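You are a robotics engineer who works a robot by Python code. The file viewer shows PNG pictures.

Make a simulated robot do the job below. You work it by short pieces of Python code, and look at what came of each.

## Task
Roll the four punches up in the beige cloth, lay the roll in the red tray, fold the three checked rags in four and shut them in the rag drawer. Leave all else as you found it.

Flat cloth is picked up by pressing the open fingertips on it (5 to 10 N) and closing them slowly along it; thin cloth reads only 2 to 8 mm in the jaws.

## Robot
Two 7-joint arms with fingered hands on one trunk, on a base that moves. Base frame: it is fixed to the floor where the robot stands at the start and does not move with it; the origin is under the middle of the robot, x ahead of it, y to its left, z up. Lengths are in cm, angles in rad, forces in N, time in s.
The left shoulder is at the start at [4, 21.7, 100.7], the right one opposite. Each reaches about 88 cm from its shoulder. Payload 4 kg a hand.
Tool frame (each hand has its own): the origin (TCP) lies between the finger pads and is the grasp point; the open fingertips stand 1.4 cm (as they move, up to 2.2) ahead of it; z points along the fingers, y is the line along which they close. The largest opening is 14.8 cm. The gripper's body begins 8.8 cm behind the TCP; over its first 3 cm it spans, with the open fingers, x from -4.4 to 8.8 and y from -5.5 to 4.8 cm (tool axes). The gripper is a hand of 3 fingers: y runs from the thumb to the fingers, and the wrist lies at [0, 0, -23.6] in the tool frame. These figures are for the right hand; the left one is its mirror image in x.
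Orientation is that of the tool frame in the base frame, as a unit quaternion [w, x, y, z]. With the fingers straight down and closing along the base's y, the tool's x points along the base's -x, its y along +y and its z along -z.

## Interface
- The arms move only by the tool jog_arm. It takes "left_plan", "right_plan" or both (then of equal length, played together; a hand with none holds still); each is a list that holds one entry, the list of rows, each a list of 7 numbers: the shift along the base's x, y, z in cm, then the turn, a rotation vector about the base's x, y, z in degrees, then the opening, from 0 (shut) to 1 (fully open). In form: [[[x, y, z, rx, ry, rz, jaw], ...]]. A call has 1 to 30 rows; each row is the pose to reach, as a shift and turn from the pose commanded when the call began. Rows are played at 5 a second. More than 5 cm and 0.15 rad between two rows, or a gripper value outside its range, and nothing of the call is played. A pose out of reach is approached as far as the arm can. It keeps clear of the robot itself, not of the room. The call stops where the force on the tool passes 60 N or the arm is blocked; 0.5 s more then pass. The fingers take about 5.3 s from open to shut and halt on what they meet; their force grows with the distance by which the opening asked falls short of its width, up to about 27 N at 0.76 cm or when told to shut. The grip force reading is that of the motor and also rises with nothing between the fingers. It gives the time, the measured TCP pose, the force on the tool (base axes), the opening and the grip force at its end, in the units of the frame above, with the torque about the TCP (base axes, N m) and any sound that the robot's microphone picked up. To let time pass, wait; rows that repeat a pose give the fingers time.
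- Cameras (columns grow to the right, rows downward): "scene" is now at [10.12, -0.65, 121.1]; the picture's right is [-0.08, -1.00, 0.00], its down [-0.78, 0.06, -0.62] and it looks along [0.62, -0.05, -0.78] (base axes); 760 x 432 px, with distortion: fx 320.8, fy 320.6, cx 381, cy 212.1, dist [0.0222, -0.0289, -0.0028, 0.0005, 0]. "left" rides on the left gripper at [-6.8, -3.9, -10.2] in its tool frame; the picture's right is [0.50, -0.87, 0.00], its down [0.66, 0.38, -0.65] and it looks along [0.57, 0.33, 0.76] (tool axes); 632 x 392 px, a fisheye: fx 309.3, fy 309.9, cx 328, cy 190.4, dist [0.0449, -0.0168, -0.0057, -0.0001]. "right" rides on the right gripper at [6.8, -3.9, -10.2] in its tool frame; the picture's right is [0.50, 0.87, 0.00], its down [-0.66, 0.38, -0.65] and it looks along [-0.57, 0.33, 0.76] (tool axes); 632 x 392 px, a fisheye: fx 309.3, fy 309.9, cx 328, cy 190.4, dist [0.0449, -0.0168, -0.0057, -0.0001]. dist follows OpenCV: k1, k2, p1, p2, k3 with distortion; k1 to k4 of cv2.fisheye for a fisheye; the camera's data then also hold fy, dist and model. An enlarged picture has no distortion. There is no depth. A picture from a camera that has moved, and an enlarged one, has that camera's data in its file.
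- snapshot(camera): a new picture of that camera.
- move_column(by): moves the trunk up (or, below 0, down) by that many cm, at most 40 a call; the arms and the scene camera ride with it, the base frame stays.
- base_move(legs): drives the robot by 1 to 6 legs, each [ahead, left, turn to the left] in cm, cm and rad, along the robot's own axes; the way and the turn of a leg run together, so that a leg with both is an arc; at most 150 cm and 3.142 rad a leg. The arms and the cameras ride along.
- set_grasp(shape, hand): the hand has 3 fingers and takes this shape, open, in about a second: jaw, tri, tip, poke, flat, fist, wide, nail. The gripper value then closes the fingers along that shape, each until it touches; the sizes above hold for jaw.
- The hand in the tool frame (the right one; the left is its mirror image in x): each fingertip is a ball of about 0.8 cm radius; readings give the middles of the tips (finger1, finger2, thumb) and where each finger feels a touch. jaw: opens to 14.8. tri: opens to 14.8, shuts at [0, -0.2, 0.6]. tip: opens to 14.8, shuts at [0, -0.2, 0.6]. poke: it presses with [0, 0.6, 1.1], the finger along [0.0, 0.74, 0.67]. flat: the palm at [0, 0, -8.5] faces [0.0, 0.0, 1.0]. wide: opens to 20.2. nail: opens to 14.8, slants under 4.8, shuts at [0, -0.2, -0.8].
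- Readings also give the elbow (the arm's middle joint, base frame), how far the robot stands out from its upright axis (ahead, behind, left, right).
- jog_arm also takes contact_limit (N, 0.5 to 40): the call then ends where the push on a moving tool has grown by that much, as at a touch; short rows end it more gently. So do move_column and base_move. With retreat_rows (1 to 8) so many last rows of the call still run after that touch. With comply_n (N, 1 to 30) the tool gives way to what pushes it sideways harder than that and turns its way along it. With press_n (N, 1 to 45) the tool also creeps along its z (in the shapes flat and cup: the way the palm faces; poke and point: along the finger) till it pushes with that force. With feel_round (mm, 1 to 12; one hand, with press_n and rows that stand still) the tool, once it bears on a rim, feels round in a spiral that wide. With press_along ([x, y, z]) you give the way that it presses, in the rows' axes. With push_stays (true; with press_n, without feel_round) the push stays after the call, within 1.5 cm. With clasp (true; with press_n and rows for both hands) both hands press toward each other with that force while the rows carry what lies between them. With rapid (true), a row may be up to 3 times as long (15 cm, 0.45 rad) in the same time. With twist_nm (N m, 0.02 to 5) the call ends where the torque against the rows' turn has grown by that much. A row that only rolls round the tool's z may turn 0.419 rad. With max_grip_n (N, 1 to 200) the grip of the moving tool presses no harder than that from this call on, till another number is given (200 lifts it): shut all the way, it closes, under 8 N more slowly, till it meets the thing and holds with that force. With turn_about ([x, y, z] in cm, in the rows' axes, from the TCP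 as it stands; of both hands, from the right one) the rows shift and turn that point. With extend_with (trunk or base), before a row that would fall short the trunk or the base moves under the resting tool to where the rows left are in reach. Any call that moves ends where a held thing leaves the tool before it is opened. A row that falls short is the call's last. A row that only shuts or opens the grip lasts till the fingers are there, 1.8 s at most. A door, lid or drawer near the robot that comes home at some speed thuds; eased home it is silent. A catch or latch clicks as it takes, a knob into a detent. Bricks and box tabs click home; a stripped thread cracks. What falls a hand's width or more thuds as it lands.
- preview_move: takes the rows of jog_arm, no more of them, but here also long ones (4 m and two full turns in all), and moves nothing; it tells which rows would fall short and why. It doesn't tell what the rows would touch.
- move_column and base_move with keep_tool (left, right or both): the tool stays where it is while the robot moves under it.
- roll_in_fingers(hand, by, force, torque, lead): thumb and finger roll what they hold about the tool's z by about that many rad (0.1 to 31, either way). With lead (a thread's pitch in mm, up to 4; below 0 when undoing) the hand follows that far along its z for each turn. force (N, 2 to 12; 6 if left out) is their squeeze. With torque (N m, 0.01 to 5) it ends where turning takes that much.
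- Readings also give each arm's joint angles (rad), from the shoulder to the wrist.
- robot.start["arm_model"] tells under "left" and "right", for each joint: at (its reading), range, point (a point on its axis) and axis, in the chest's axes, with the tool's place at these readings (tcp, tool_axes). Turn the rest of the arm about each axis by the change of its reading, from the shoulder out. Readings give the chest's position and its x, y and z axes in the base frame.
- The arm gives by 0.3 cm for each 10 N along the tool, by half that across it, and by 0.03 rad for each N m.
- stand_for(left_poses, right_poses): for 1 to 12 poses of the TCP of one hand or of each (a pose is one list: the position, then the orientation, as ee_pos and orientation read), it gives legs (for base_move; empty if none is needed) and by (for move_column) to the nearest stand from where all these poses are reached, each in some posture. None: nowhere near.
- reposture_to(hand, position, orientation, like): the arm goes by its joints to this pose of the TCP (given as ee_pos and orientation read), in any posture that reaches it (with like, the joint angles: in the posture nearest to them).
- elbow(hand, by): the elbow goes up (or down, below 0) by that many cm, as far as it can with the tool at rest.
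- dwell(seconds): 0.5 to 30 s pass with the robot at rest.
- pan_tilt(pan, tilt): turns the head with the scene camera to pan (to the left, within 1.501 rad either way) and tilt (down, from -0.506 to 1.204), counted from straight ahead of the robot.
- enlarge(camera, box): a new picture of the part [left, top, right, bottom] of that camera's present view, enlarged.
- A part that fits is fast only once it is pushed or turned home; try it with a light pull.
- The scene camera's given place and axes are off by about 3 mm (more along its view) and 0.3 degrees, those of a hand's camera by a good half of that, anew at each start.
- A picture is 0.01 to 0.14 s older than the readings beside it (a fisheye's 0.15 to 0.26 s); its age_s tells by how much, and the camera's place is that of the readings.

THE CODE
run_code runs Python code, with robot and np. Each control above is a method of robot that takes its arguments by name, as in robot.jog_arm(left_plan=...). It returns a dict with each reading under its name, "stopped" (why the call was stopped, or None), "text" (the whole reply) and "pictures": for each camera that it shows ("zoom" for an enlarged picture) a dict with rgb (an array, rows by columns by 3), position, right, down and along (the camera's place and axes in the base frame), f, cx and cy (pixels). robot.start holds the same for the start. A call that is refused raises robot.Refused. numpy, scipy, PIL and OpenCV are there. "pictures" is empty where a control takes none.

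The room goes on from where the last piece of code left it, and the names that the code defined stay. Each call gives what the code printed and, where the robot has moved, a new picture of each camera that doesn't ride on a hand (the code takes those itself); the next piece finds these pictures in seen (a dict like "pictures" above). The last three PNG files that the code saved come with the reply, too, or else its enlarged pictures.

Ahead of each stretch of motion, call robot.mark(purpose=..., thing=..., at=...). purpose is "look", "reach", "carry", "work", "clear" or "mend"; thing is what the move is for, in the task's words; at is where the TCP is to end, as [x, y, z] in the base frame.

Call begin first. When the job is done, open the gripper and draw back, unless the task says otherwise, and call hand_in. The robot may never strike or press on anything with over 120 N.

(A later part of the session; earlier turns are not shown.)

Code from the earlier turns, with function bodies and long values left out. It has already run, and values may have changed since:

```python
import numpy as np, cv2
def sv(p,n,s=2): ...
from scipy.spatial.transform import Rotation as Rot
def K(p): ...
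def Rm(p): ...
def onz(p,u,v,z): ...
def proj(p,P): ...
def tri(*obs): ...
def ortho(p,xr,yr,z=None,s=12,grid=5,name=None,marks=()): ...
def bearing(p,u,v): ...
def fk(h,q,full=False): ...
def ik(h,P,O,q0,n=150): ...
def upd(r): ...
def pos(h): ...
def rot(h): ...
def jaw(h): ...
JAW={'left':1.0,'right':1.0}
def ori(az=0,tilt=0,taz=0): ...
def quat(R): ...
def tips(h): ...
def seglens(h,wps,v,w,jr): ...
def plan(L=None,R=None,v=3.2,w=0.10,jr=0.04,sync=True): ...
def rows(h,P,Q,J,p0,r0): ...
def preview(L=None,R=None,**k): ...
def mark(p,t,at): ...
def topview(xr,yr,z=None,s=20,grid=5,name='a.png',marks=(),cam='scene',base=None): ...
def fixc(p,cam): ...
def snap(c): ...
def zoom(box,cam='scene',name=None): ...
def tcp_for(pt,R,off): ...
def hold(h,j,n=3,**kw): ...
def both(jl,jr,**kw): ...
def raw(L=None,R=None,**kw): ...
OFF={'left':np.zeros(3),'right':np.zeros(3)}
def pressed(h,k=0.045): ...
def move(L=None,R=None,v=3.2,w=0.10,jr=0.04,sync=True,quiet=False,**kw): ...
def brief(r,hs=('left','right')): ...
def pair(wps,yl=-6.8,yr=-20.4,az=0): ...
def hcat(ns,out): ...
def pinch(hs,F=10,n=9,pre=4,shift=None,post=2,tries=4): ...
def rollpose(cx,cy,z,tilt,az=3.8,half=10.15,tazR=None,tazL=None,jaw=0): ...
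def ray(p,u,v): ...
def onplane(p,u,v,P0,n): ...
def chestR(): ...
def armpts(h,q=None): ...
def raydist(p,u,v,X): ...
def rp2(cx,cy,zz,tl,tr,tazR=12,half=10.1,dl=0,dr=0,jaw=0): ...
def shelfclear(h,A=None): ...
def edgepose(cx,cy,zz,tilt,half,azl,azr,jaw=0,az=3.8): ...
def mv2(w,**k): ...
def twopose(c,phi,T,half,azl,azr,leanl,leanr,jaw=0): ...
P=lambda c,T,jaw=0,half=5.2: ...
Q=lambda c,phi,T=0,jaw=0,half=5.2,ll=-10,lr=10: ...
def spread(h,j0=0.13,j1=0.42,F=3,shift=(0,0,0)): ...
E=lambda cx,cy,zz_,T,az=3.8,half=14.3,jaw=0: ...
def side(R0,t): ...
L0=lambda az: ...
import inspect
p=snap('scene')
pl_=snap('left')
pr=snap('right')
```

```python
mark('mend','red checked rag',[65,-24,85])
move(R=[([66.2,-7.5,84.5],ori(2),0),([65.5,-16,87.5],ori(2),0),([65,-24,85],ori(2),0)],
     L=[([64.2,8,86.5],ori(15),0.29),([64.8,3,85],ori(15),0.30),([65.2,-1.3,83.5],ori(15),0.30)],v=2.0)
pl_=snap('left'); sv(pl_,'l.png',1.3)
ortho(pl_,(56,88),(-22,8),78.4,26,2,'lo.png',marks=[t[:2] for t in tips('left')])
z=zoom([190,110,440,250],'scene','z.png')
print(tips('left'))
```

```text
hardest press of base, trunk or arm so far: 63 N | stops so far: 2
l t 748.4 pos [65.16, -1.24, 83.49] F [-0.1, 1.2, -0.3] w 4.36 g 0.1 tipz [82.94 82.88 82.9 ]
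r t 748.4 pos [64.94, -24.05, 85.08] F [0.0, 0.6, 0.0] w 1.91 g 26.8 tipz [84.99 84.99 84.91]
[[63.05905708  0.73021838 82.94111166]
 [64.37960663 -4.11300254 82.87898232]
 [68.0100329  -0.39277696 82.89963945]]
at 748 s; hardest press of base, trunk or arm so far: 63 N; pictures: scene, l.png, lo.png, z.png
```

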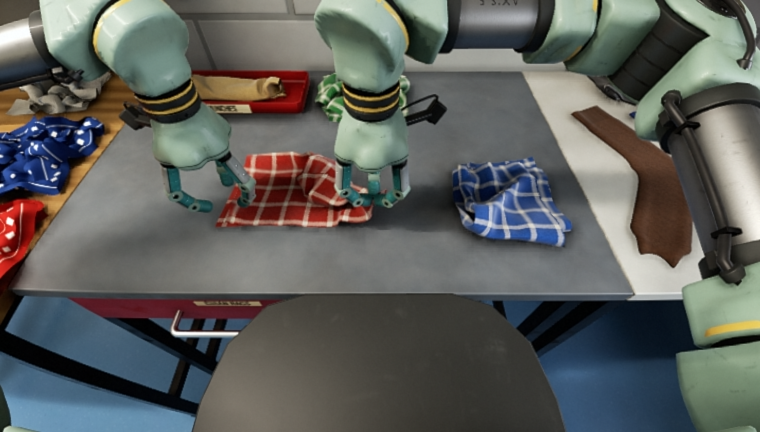

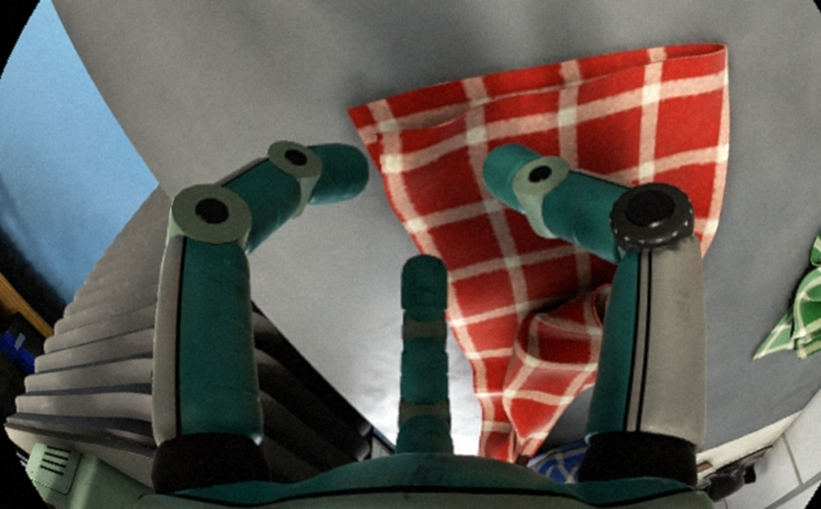

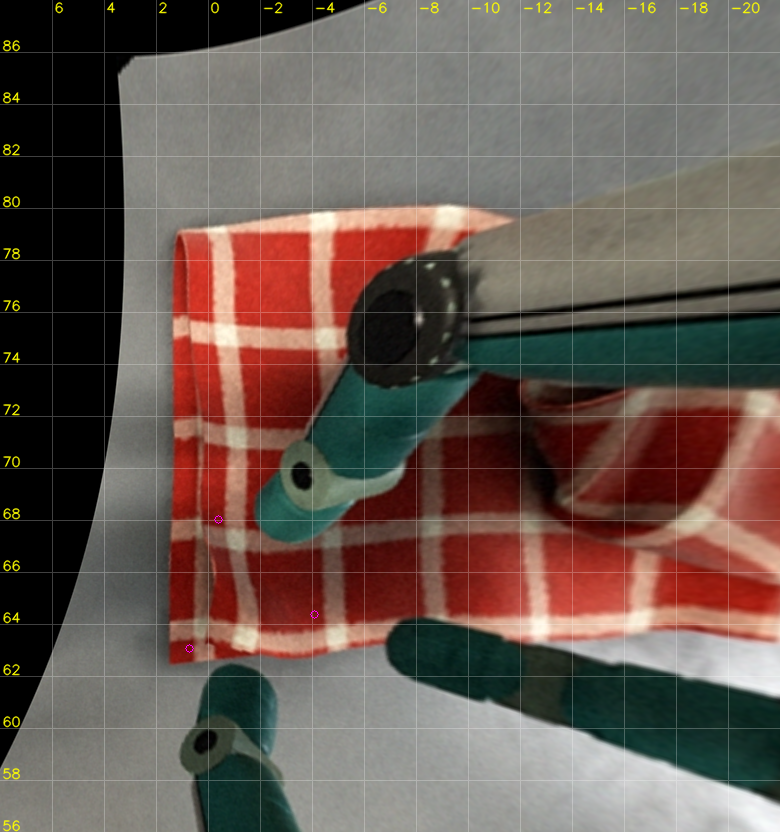

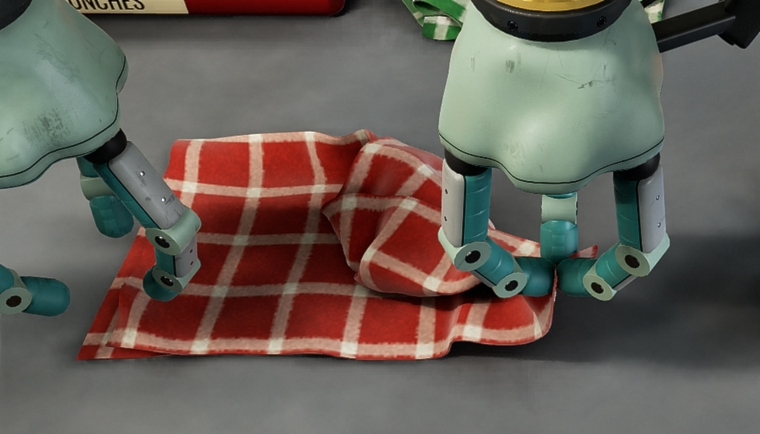

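```python
mark('reach','red checked rag',[65.55,-2.8,79.9])
move(L=[([65.55,-2.8,79.95],ori(15),0.30)],v=2.0)
pl_=snap('left'); sv(pl_,'l0.png',1.3)
pinch(['left'],n=11)
pl_=snap('left'); sv(pl_,'l1.png',1.3)
z=zoom([190,110,440,250],'scene','z.png')
```

```text
hardest press of base, trunk or arm so far: 63 N | stops so far: 2
l t 749.2 pos [65.61, -2.82, 79.96] F [0.1, 0.6, 0.2] w 4.36 g 0.0 tipz [79.41 79.35 79.36]
STOPPED: stopped in row 6 (left hand): the held thing left the tool; the commanded pose is now the measured one
hardest press of base, trunk or arm so far: 63 N | stops so far: 2
l t 751.4 pos [65.64, -2.93, 79.59] F [0.7, 0.4, 10.9] w 3.54 g 0.1 tipz [79.02 79.08 79.13]
hardest press of base, trunk or arm so far: 63 N | stops so far: 2
l t 756.0 pos [65.62, -2.87, 79.3] F [-1.2, 1.5, 11.3] w 1.87 g 27.7 tipz [79.22 79.27 79.09]
left [[-0.63, 0.59, 0.08], [0.74, 0.35, 0.03], [-0.04, -1.08, 0.22]]
at 756 s; hardest press of base, trunk or arm so far: 63 N; pictures: scene, l0.png, l1.png, z.png
```

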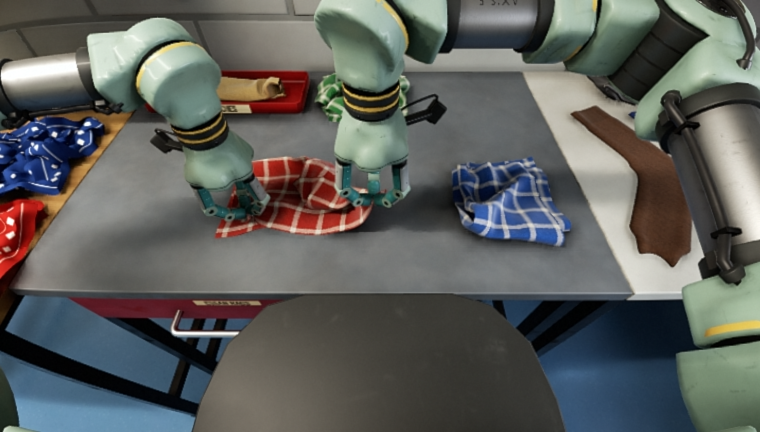

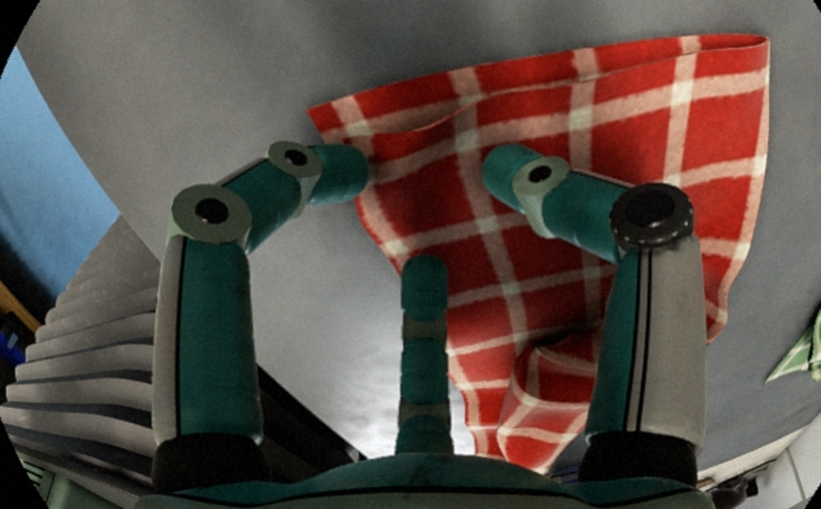

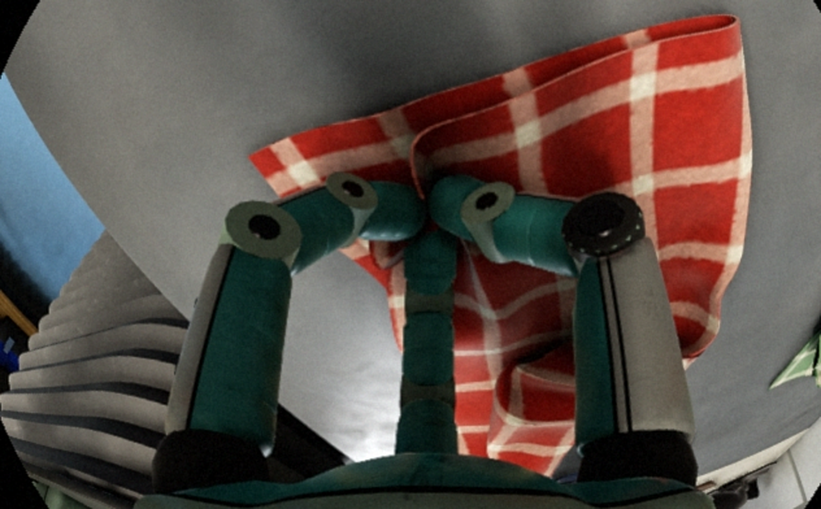

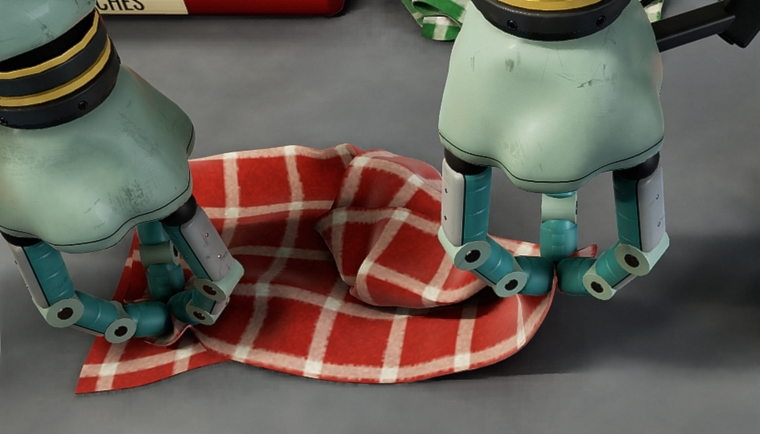

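```python
A0=np.radians(3.8);U=np.array([np.cos(A0),np.sin(A0),0]);V=np.array([np.sin(A0),-np.cos(A0),0])
def lat(c0,s,z,half,azl,azr,ll,lr=0,jaw=0):
    c=np.array([c0[0],c0[1],z])+V*s
    return twopose(c,3.8,0,half,azl,azr,ll,lr,jaw)
azl,azr=15-93.8,2-93.8
c0=(70.7,-17)
lift=[(([66,-2.9,90],ori(15),0),([66.5,-29.5,91],ori(2),0)),
      twopose([67.5,-16.5,104],88,0,14.1,azl,azr,0,0),
      twopose([69,-16,111.5],62,0,14.2,azl,azr,10,0),
      twopose([70.2,-15.5,112],30,0,14.2,azl,azr,20,0),
      lat(c0,-1.5,112,14.2,azl,azr,24)]
lay=[lat(c0,-1.5,110,14.2,azl,azr,23),lat(c0,1.5,106,14.2,azl,azr,20),lat(c0,11.5,97.5,14.2,azl,azr,16),lat(c0,19.5,92,14.2,azl,azr,14)]
back=[lat(c0,14,88,14.2,azl,azr,8),lat(c0,3,80.5,14.2,azl,azr,0)]
for w in (lift,lift+lay,lift+lay+back):
    r=preview(L=[a[0] for a in w],R=[a[1] for a in w])
```

```text
24 rows: every row is in reach
left fingertips at the last pose, as now bent (base frame): [[85.1, -13.8, 111.7], [84.0, -14.5, 111.2], [85.1, -15.6, 111.5]]
right fingertips at the last pose, as now bent (base frame): [[55.7, -16.1, 111.9], [57.1, -16.0, 111.9], [56.5, -17.5, 111.8]]
33 rows: every row is in reach
left fingertips at the last pose, as now bent (base frame): [[86.5, -34.8, 91.6], [85.3, -35.5, 91.3], [86.4, -36.5, 91.5]]
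right fingertips at the last pose, as now bent (base frame): [[57.1, -37.0, 91.9], [58.5, -37.0, 91.9], [57.9, -38.5, 91.8]]
40 rows: every row is in reach
left fingertips at the last pose, as now bent (base frame): [[85.4, -18.3, 80.0], [84.2, -19.0, 80.0], [85.3, -20.1, 79.9]]
right fingertips at the last pose, as now bent (base frame): [[56.0, -20.6, 80.4], [57.4, -20.5, 80.4], [56.8, -22.0, 80.3]]
at 756 s; hardest press of base, trunk or arm so far: 63 N; pictures: scene
```

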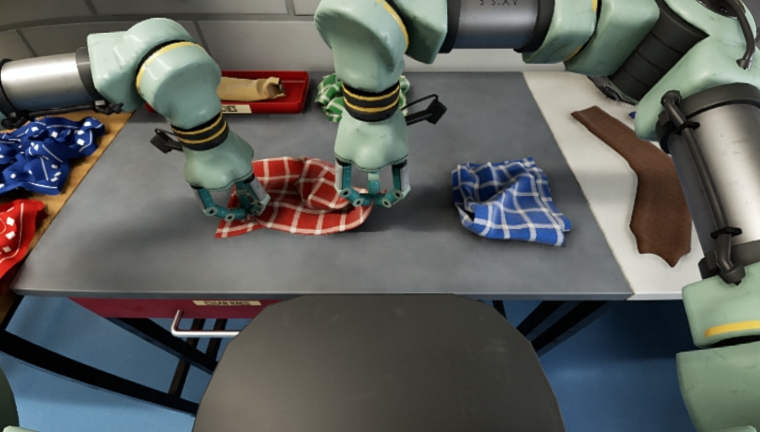

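```python
mark('work','red checked rag',[69,-16,111.5])
w=lift[:2]+[twopose([68.5,-16.3,111.5],80,0,14.1,azl,azr,4,0)]
mv2(w,v=2.6)
p=snap('scene'); sv(p,'s.png',1.5)
print(shelfclear('left'),shelfclear('right'))
```

```text
hardest press of base, trunk or arm so far: 63 N | stops so far: 2
l t 759.5 pos [70.67, -3.02, 111.72] F [-3.1, -17.1, -0.9] w 1.43 g 27.3 tipz [111.5  111.24 111.39]
r t 759.5 pos [66.18, -29.77, 111.55] F [3.5, 18.1, -0.4] w 1.76 g 27.5 tipz [111.41 111.25 111.26]
[17.5, 53.0] [41.8, 21.3]
at 760 s; hardest press of base, trunk or arm so far: 63 N; pictures: scene, s.png
```

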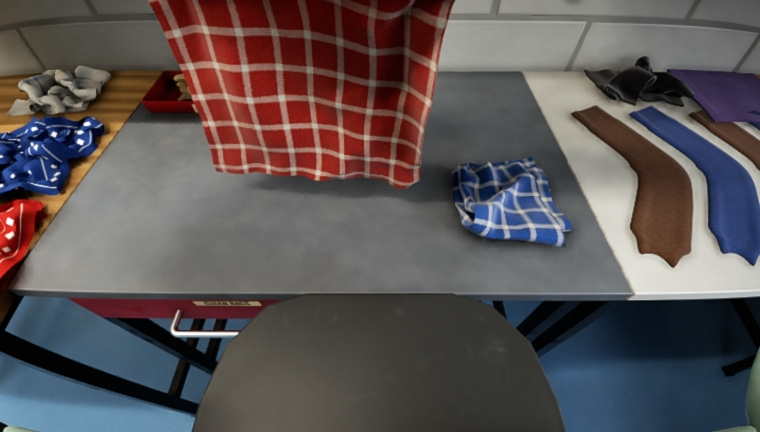

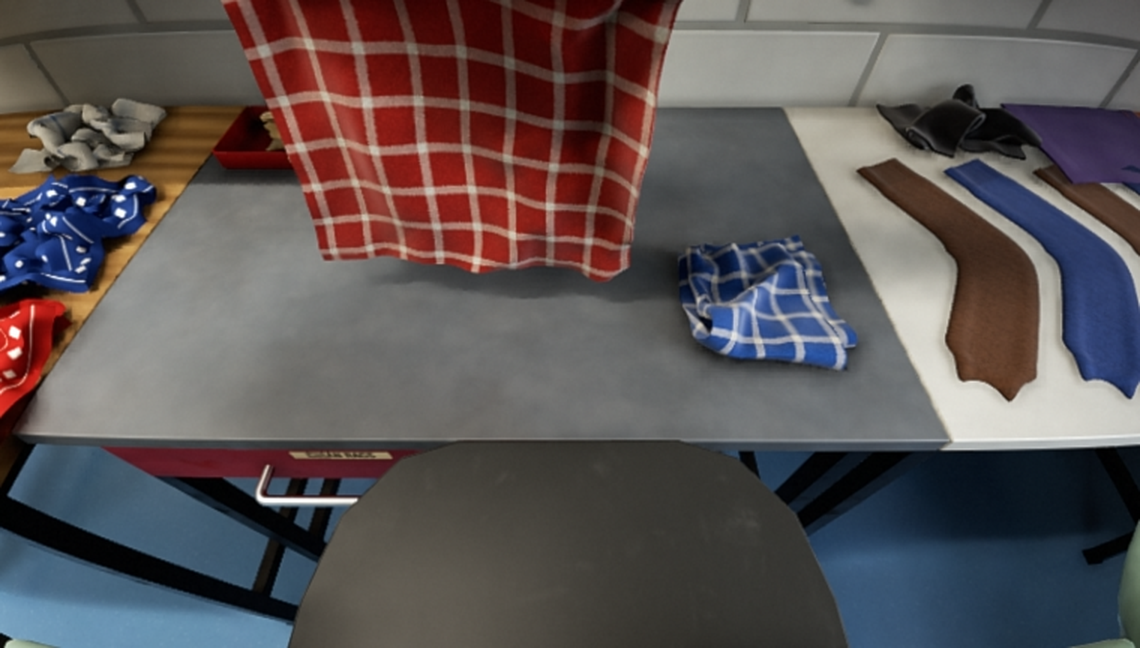

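```python
w=[twopose([68.5,-16.3,111.6],80,0,12.95,azl,azr,4,0)]
mv2(w,v=1.0)
pl_=snap('left'); sv(pl_,'l.png',1.4)
pr=snap('right'); sv(pr,'r.png',1.4)
z=zoom([130,0,480,200],'scene','z.png')
```

```text
hardest press of base, trunk or arm so far: 63 N | stops so far: 2
l t 762.7 pos [70.86, -3.27, 111.62] F [-1.5, -8.8, -0.1] w 1.41 g 26.7 tipz [111.4  111.09 111.44]
r t 762.7 pos [66.18, -29.31, 111.59] F [2.2, 9.6, 0.0] w 1.76 g 27.0 tipz [111.49 111.33 111.3 ]
at 764 s; hardest press of base, trunk or arm so far: 63 N; pictures: scene, l.png, r.png, z.png
```

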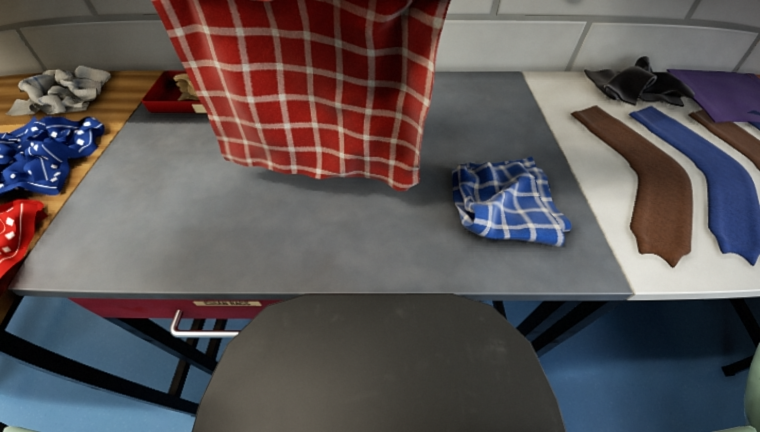

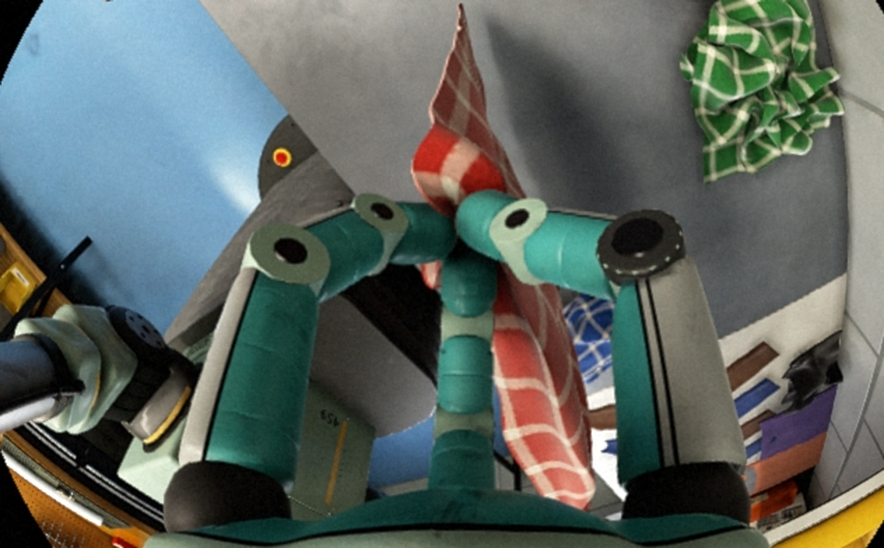

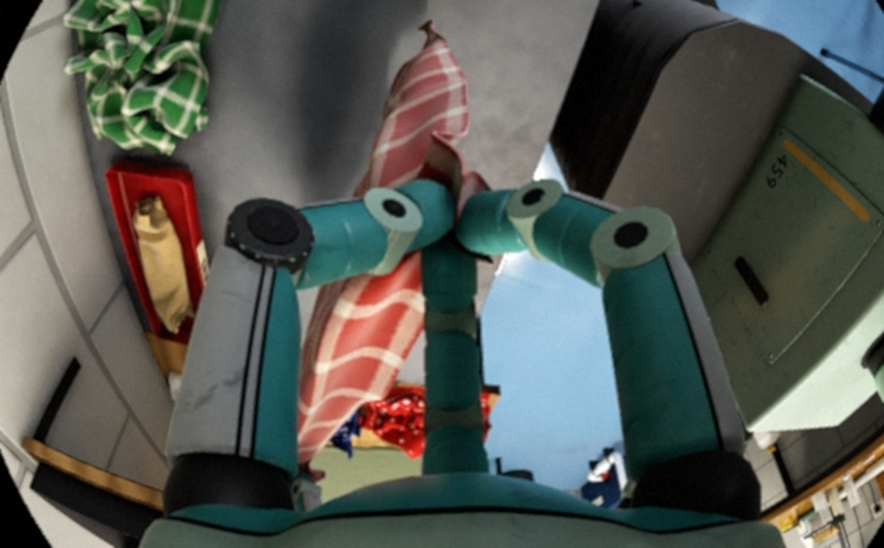

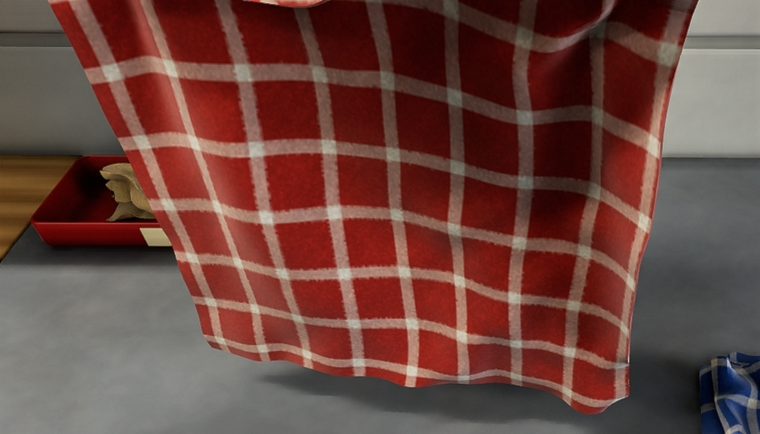

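```python
mark('look','red checked rag',pos('left'))
upd(robot.pan_tilt(pan=0.1,tilt=0.45))
p=snap('scene'); sv(p,'s.png',1.5)
uv=proj(p,[pos('left'),pos('right')]);print(uv)
z=zoom([uv[0,0]-60,uv[0,1]-50,uv[1,0]+60,uv[1,1]+130],'scene','z.png')
```

```text
[[246.72237119 165.98870289]
 [460.23247935 194.55167027]]
at 765 s; hardest press of base, trunk or arm so far: 63 N; pictures: scene, s.png, z.png
```

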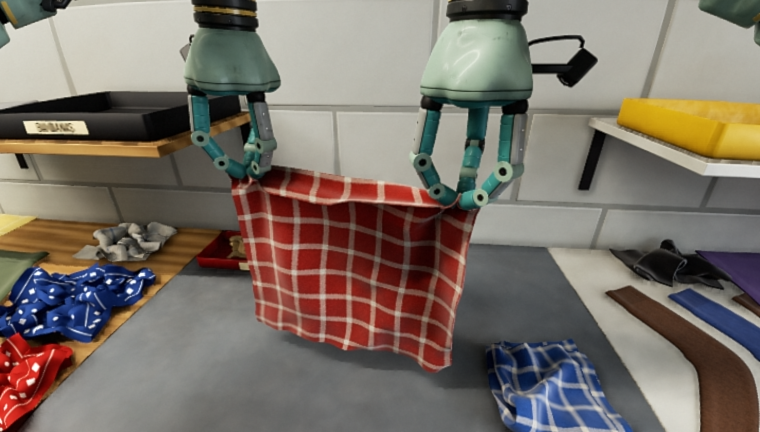

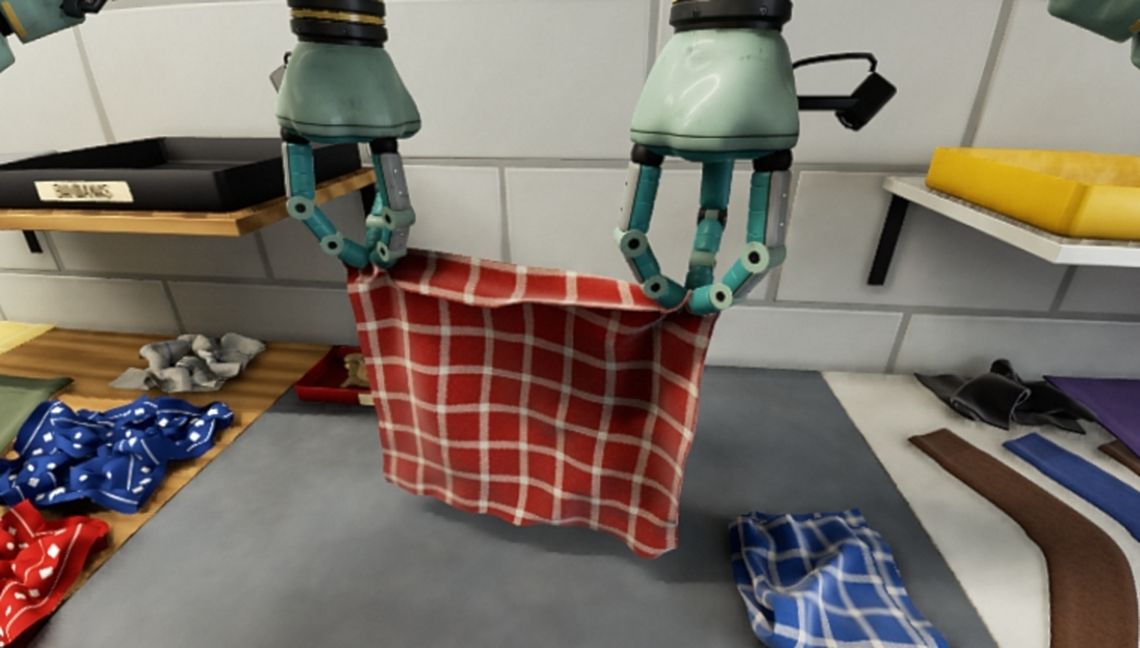

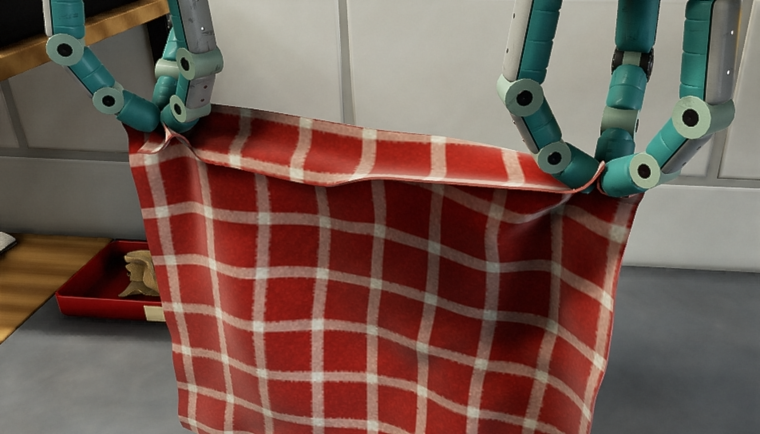

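```python
nn=np.cross(pos('left')-pos('right'),[0,0,1]);nn/=np.linalg.norm(nn)
for u,v in [(385/1.5,482/1.5),(520/1.5,524/1.5),(655/1.5,557/1.5),(677/1.5,547/1.5)]:
    print(onplane(p,u,v,pos('left'),nn).round(1))
H=12.55
rotw=[twopose([69,-16,111.8],62,0,H,azl,azr,8,0),
      twopose([70.2,-15.5,112],30,0,H,azl,azr,16,0),
      lat(c0,-1.5,112,H,azl,azr,20)]
r=preview(L=[a[0] for a in rotw],R=[a[1] for a in rotw])
```

```text
[71.6  0.9 84.1]
[ 68.7 -15.5  84.1]
[ 66.2 -28.9  85.4]
[ 65.9 -30.7  87.5]
14 rows: every row is in reach
left fingertips at the last pose, as now bent (base frame): [[83.5, -13.5, 111.8], [82.3, -14.4, 111.1], [83.5, -15.2, 111.8]]
right fingertips at the last pose, as now bent (base frame): [[57.5, -16.0, 111.8], [59.2, -16.3, 111.7], [58.1, -17.6, 111.6]]
at 765 s; hardest press of base, trunk or arm so far: 63 N; pictures: scene
```

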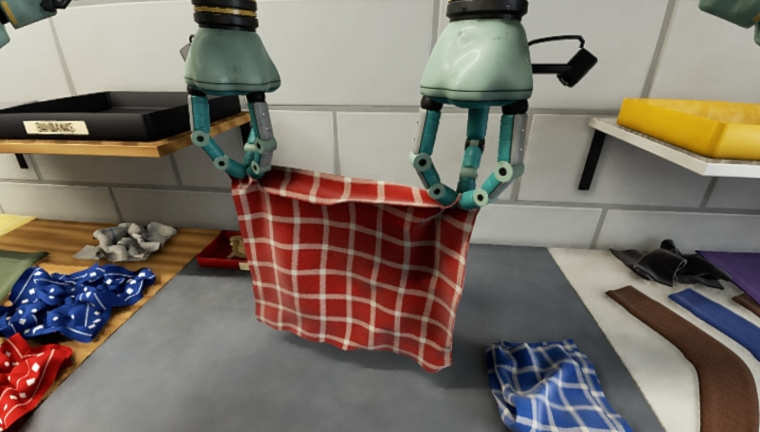

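```python
pl_=snap('left');pr=snap('right')
print(tri((p,385/1.5,482/1.5),(pl_,461/1.4,5/1.4)))
print(tri((p,677/1.5,547/1.5),(pr,428/1.4,20/1.4)))
mark('work','red checked rag',rotw[-1][0][0])
mv2(rotw,v=2.4,w=0.085)
upd(robot.pan_tilt(pan=0.0,tilt=0.9))
p=snap('scene'); sv(p,'s.png',1.5)
pl_=snap('left'); sv(pl_,'l.png',1.4)
pr=snap('right'); sv(pr,'r.png',1.4)
print(shelfclear('left'),shelfclear('right'))
```

```text
(array([72.88,  1.73, 82.74]), [0.08, 0.08])
(array([ 68.99, -30.86,  83.9 ]), [0.26, 0.26])
Traceback (most recent call last):
  File "code188", line 5, in <module>
    mv2(rotw,v=2.4,w=0.085)
    ~~~^^^^^^^^^^^^^^^^^^^^
TypeError: mv2() got multiple values for argument 'w'
at 765 s; hardest press of base, trunk or arm so far: 63 N; pictures: none, as the robot has not moved
```

```python
def mv2(ws,**k): return move(L=[a[0] for a in ws],R=[a[1] for a in ws],**k)
mv2(rotw,v=2.4,w=0.085)
upd(robot.pan_tilt(pan=0.0,tilt=0.9))
p=snap('scene'); sv(p,'s.png',1.5)
pl_=snap('left'); sv(pl_,'l.png',1.4)
pr=snap('right'); sv(pr,'r.png',1.4)
print(shelfclear('left'),shelfclear('right'))
```

```text
hardest press of base, trunk or arm so far: 63 N | stops so far: 2
l t 768.8 pos [83.27, -14.32, 111.89] F [-2.9, 0.9, -2.8] w 1.34 g 27.3 tipz [111.69 111.23 111.72]
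r t 768.8 pos [58.15, -16.45, 111.89] F [3.6, 0.2, -0.5] w 1.72 g 27.4 tipz [111.79 111.71 111.58]
[19.4, 41.4] [32.4, 26.5]
at 771 s; hardest press of base, trunk or arm so far: 63 N; pictures: scene, s.png, l.png, r.png
```

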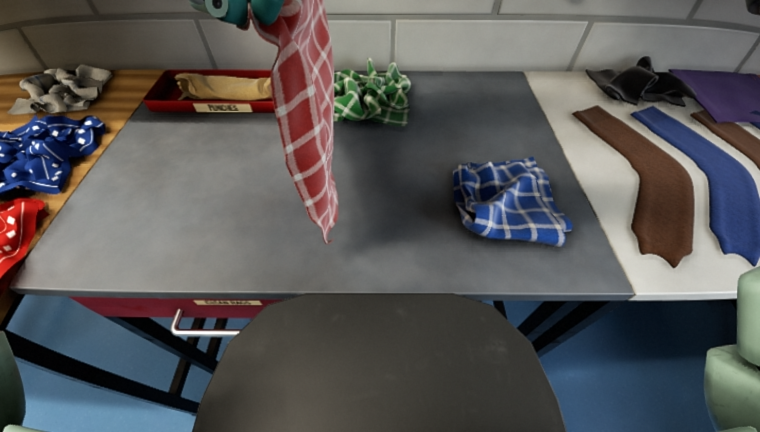

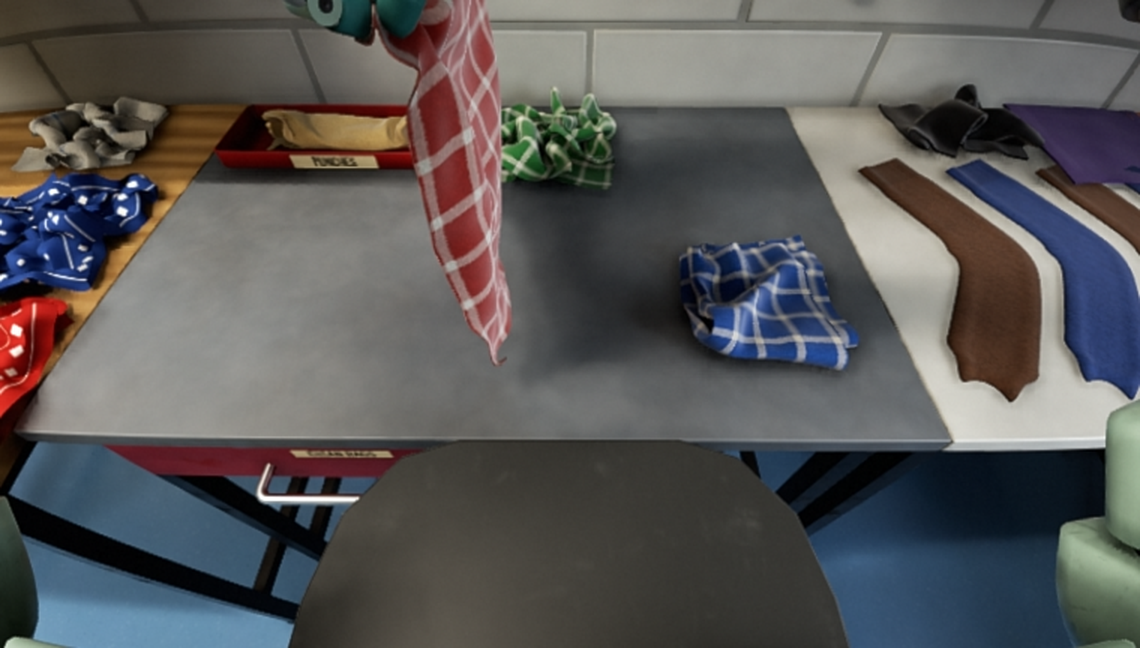

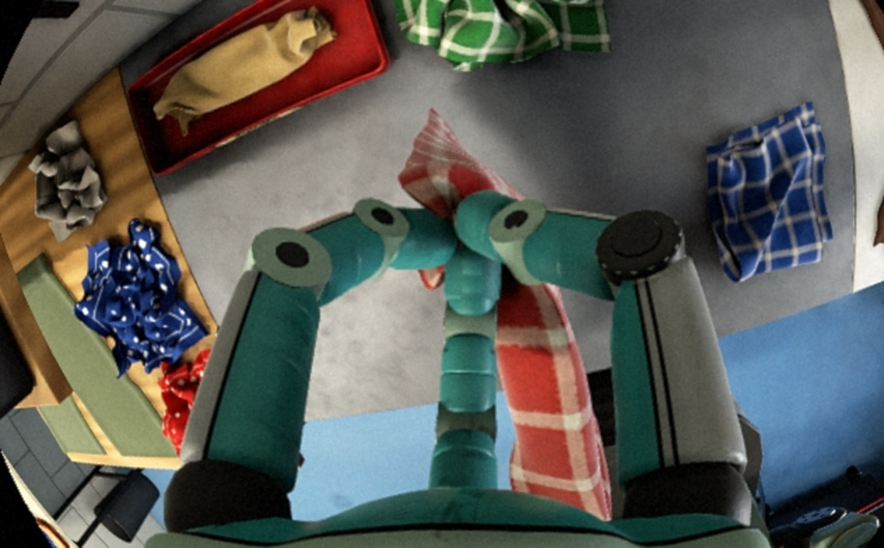

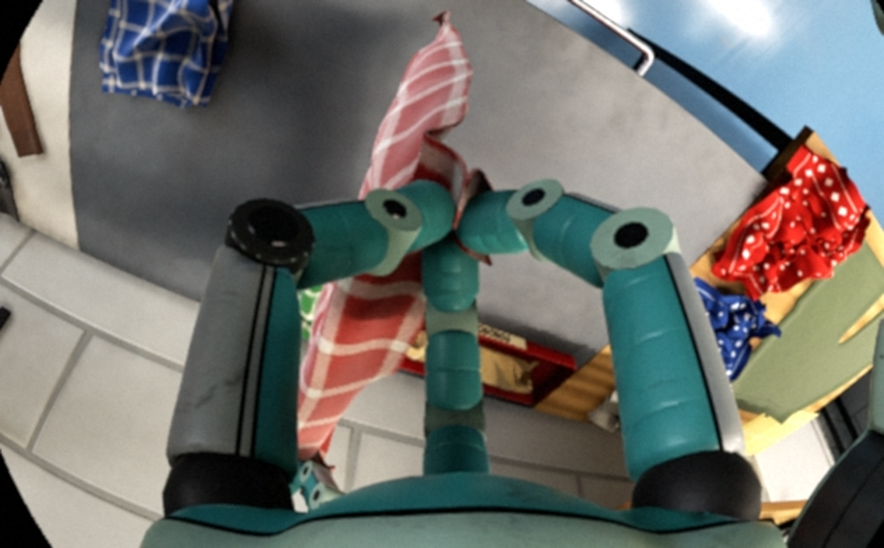

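```python
print(tri((p,499/1.5,364/1.5),(pr,441/1.4,18/1.4)))
c0=(70.5,-16.5);H=12.45
lay=[lat(c0,-2.8,109,H,azl,azr,19),lat(c0,0.2,105,H,azl,azr,17),lat(c0,10.5,96.8,H,azl,azr,14),lat(c0,18.5,91.5,H,azl,azr,12)]
mark('work','red checked rag',lay[-1][0][0])
mv2(lay,v=1.8)
p=snap('scene'); sv(p,'s.png',1.5)
ortho(p,(50,95),(-50,-5),78.2,16,5,'o.png')
pl_=snap('left'); sv(pl_,'l.png',1.4)
```

```text
(array([ 57.26, -19.02,  83.05]), [0.2, 0.2])
hardest press of base, trunk or arm so far: 63 N | stops so far: 2
l t 774.8 pos [84.16, -34.24, 91.47] F [-1.2, 1.1, -0.9] w 1.3 g 27.0 tipz [91.27 91.04 91.26]
r t 774.8 pos [59.25, -35.93, 91.56] F [1.8, 0.8, 0.1] w 1.72 g 27.3 tipz [91.46 91.37 91.25]
at 775 s; hardest press of base, trunk or arm so far: 63 N; pictures: scene, s.png, o.png, l.png
```

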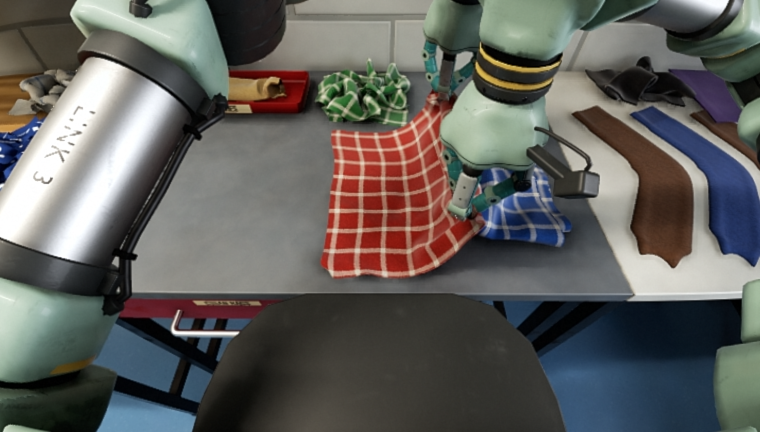

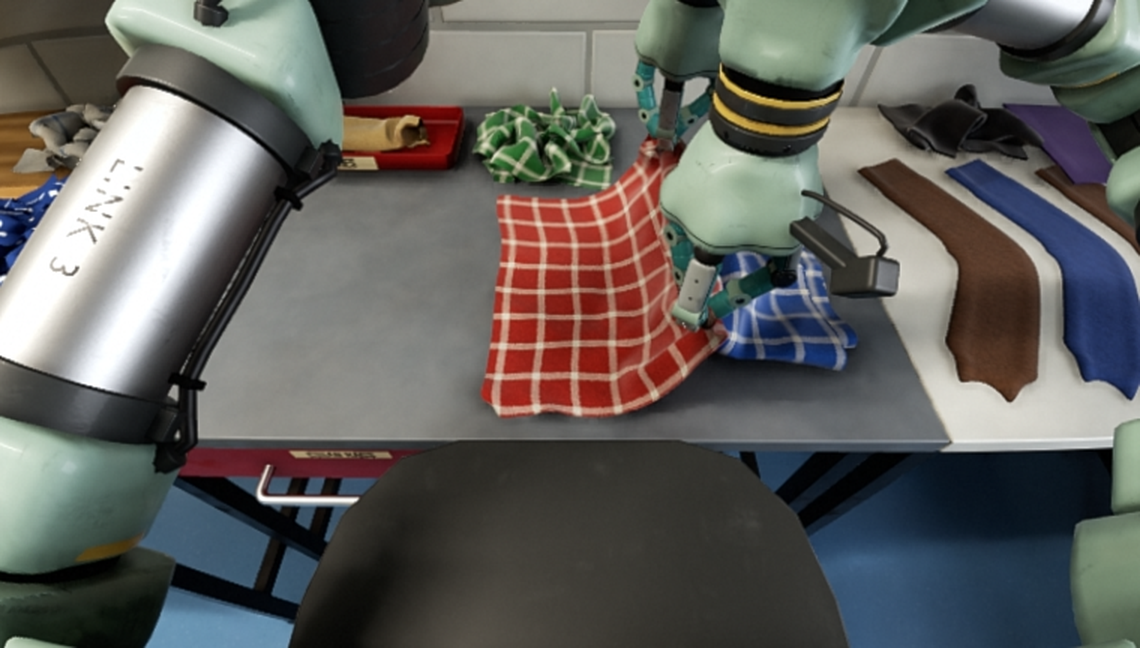

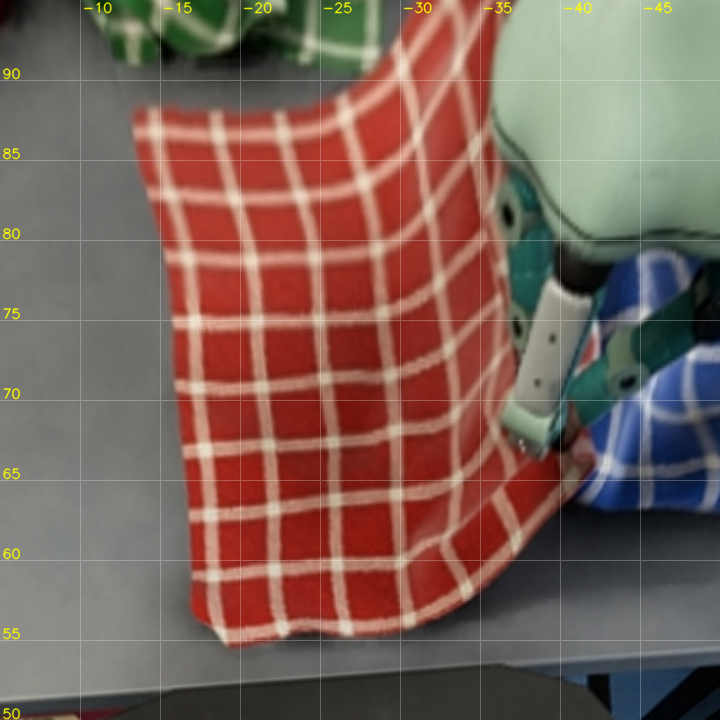

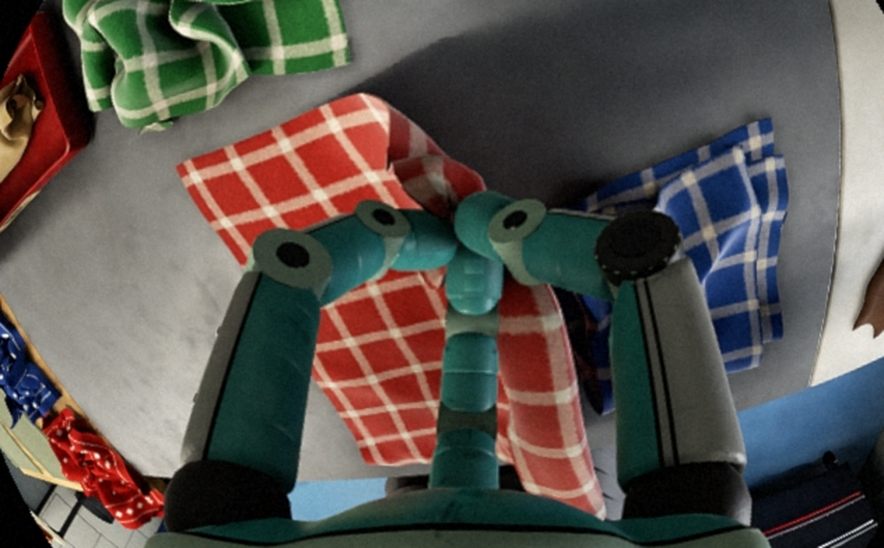

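```python
def foldback(Lf,Rf,RL,RR,fr=(0.5,1.0)):
    L0,R0=pos('left'),pos('right');ws=[]
    from scipy.spatial.transform import Slerp
    for f in fr:
        ws.append(((L0+(np.array(Lf)-L0)*f,Slerp([0,1],Rot.concatenate([rot('left'),RL]))(f),0),(R0+(np.array(Rf)-R0)*f,Slerp([0,1],Rot.concatenate([rot('right'),RR]))(f),0)))
    return ws
ws=foldback([83.6,-17.4,80.3],[58.8,-20.0,80.3],ori(-73),ori(-84))
r=preview(L=[a[0] for a in ws],R=[a[1] for a in ws])
if 'every row is in reach' in r['text']:
    mark('work','red checked rag',[83.6,-17.4,80.3])
    mv2(ws,v=1.6)
    p=snap('scene'); sv(p,'s.png',1.5)
    pl_=snap('left'); sv(pl_,'l.png',1.4)
    pr=snap('right'); sv(pr,'r.png',1.4)
```

```text
7 rows: every row is in reach
left fingertips at the last pose, as now bent (base frame): [[83.5, -16.4, 80.1], [82.5, -17.7, 80.0], [83.8, -18.0, 80.1]]
right fingertips at the last pose, as now bent (base frame): [[58.2, -19.5, 80.2], [59.7, -19.6, 80.1], [58.8, -20.9, 80.0]]
hardest press of base, trunk or arm so far: 63 N | stops so far: 2
l t 778.0 pos [83.57, -17.32, 80.3] F [-0.8, 0.3, 0.1] w 1.3 g 27.0 tipz [80.08 80.05 80.06]
r t 778.0 pos [58.73, -19.92, 80.26] F [0.8, 0.3, -0.1] w 1.72 g 27.5 tipz [80.16 80.09 79.96]
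at 778 s; hardest press of base, trunk or arm so far: 63 N; pictures: scene, s.png, l.png, r.png
```

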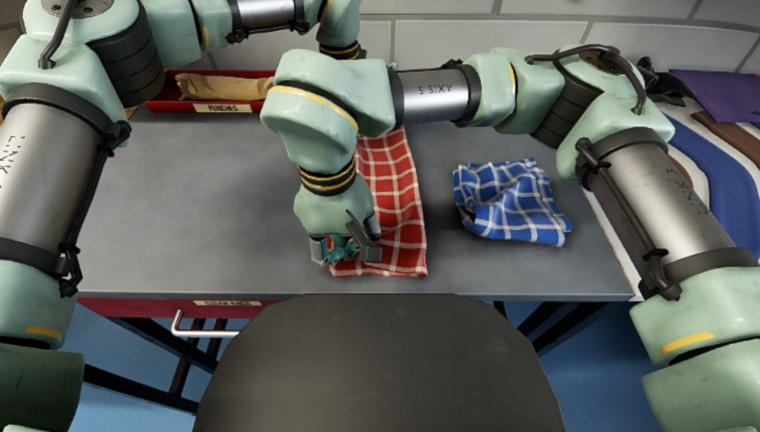

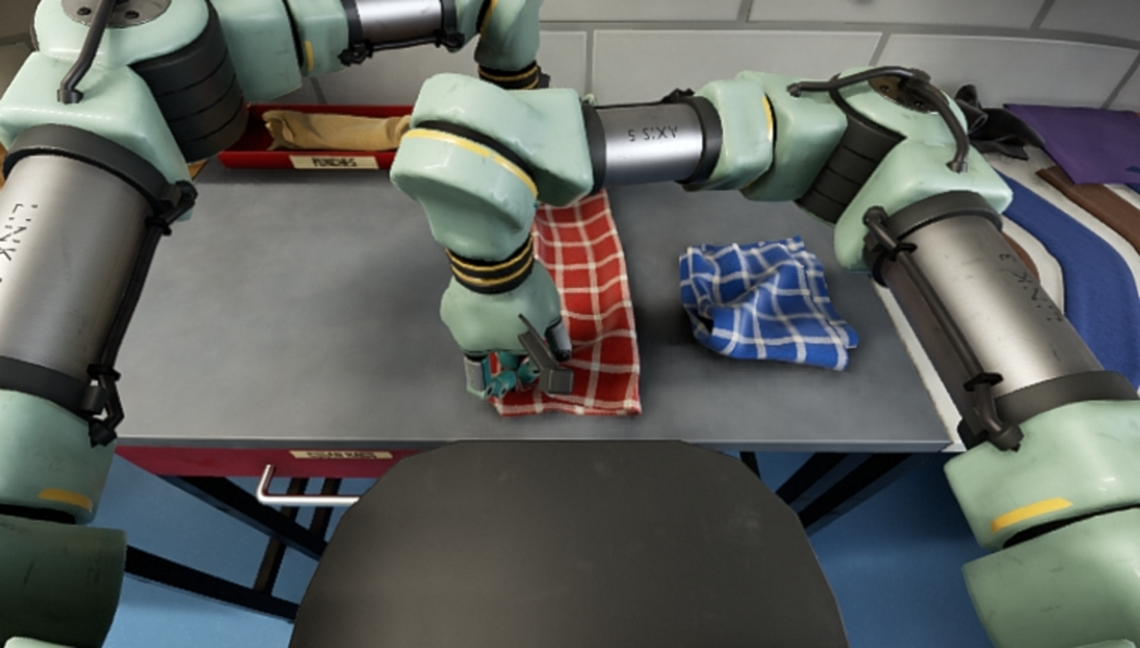

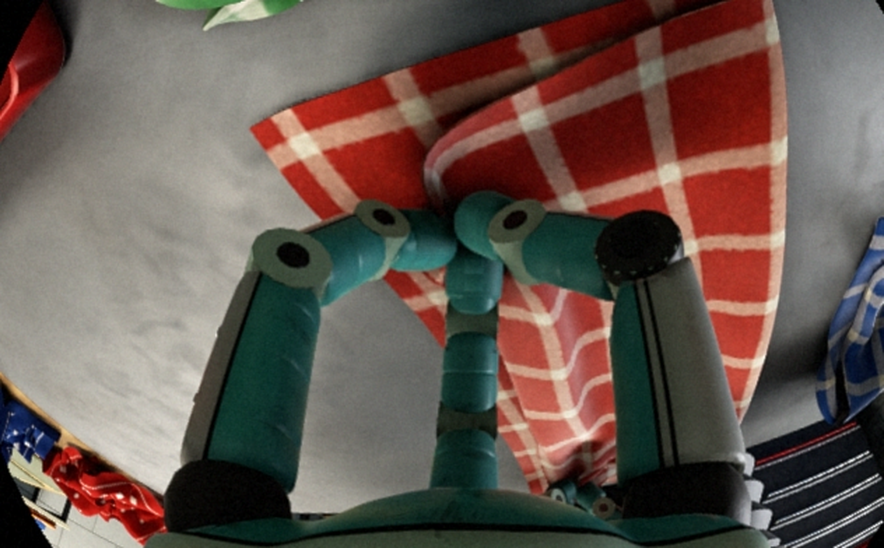

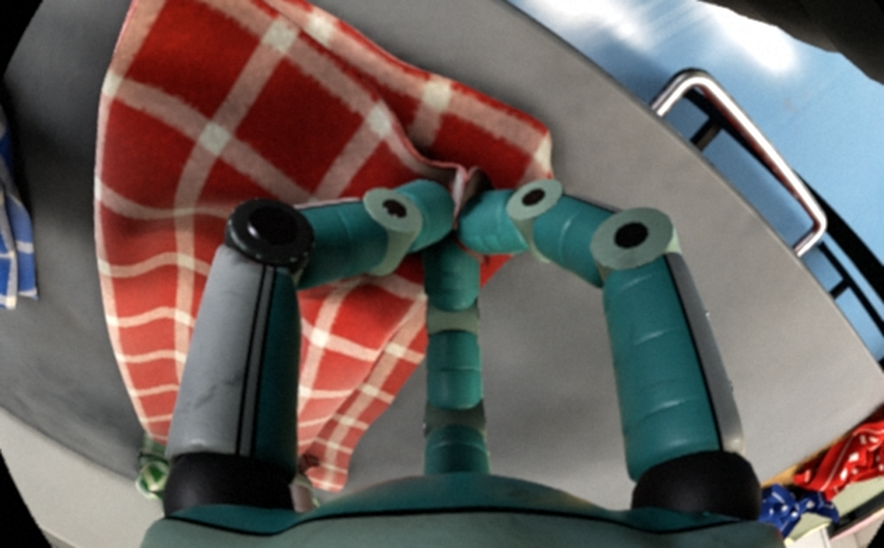

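```python
ortho(pl_,(70,92),(-36,-10),78.4,28,2,'lo.png',marks=[pos('left')[:2]])
ortho(pr,(52,74),(-38,-12),78.4,28,2,'ro.png',marks=[pos('right')[:2]])
z=zoom([290,110,460,290],'scene','z.png')
```

```text
at 778 s; hardest press of base, trunk or arm so far: 63 N; pictures: lo.png, ro.png, z.png
```

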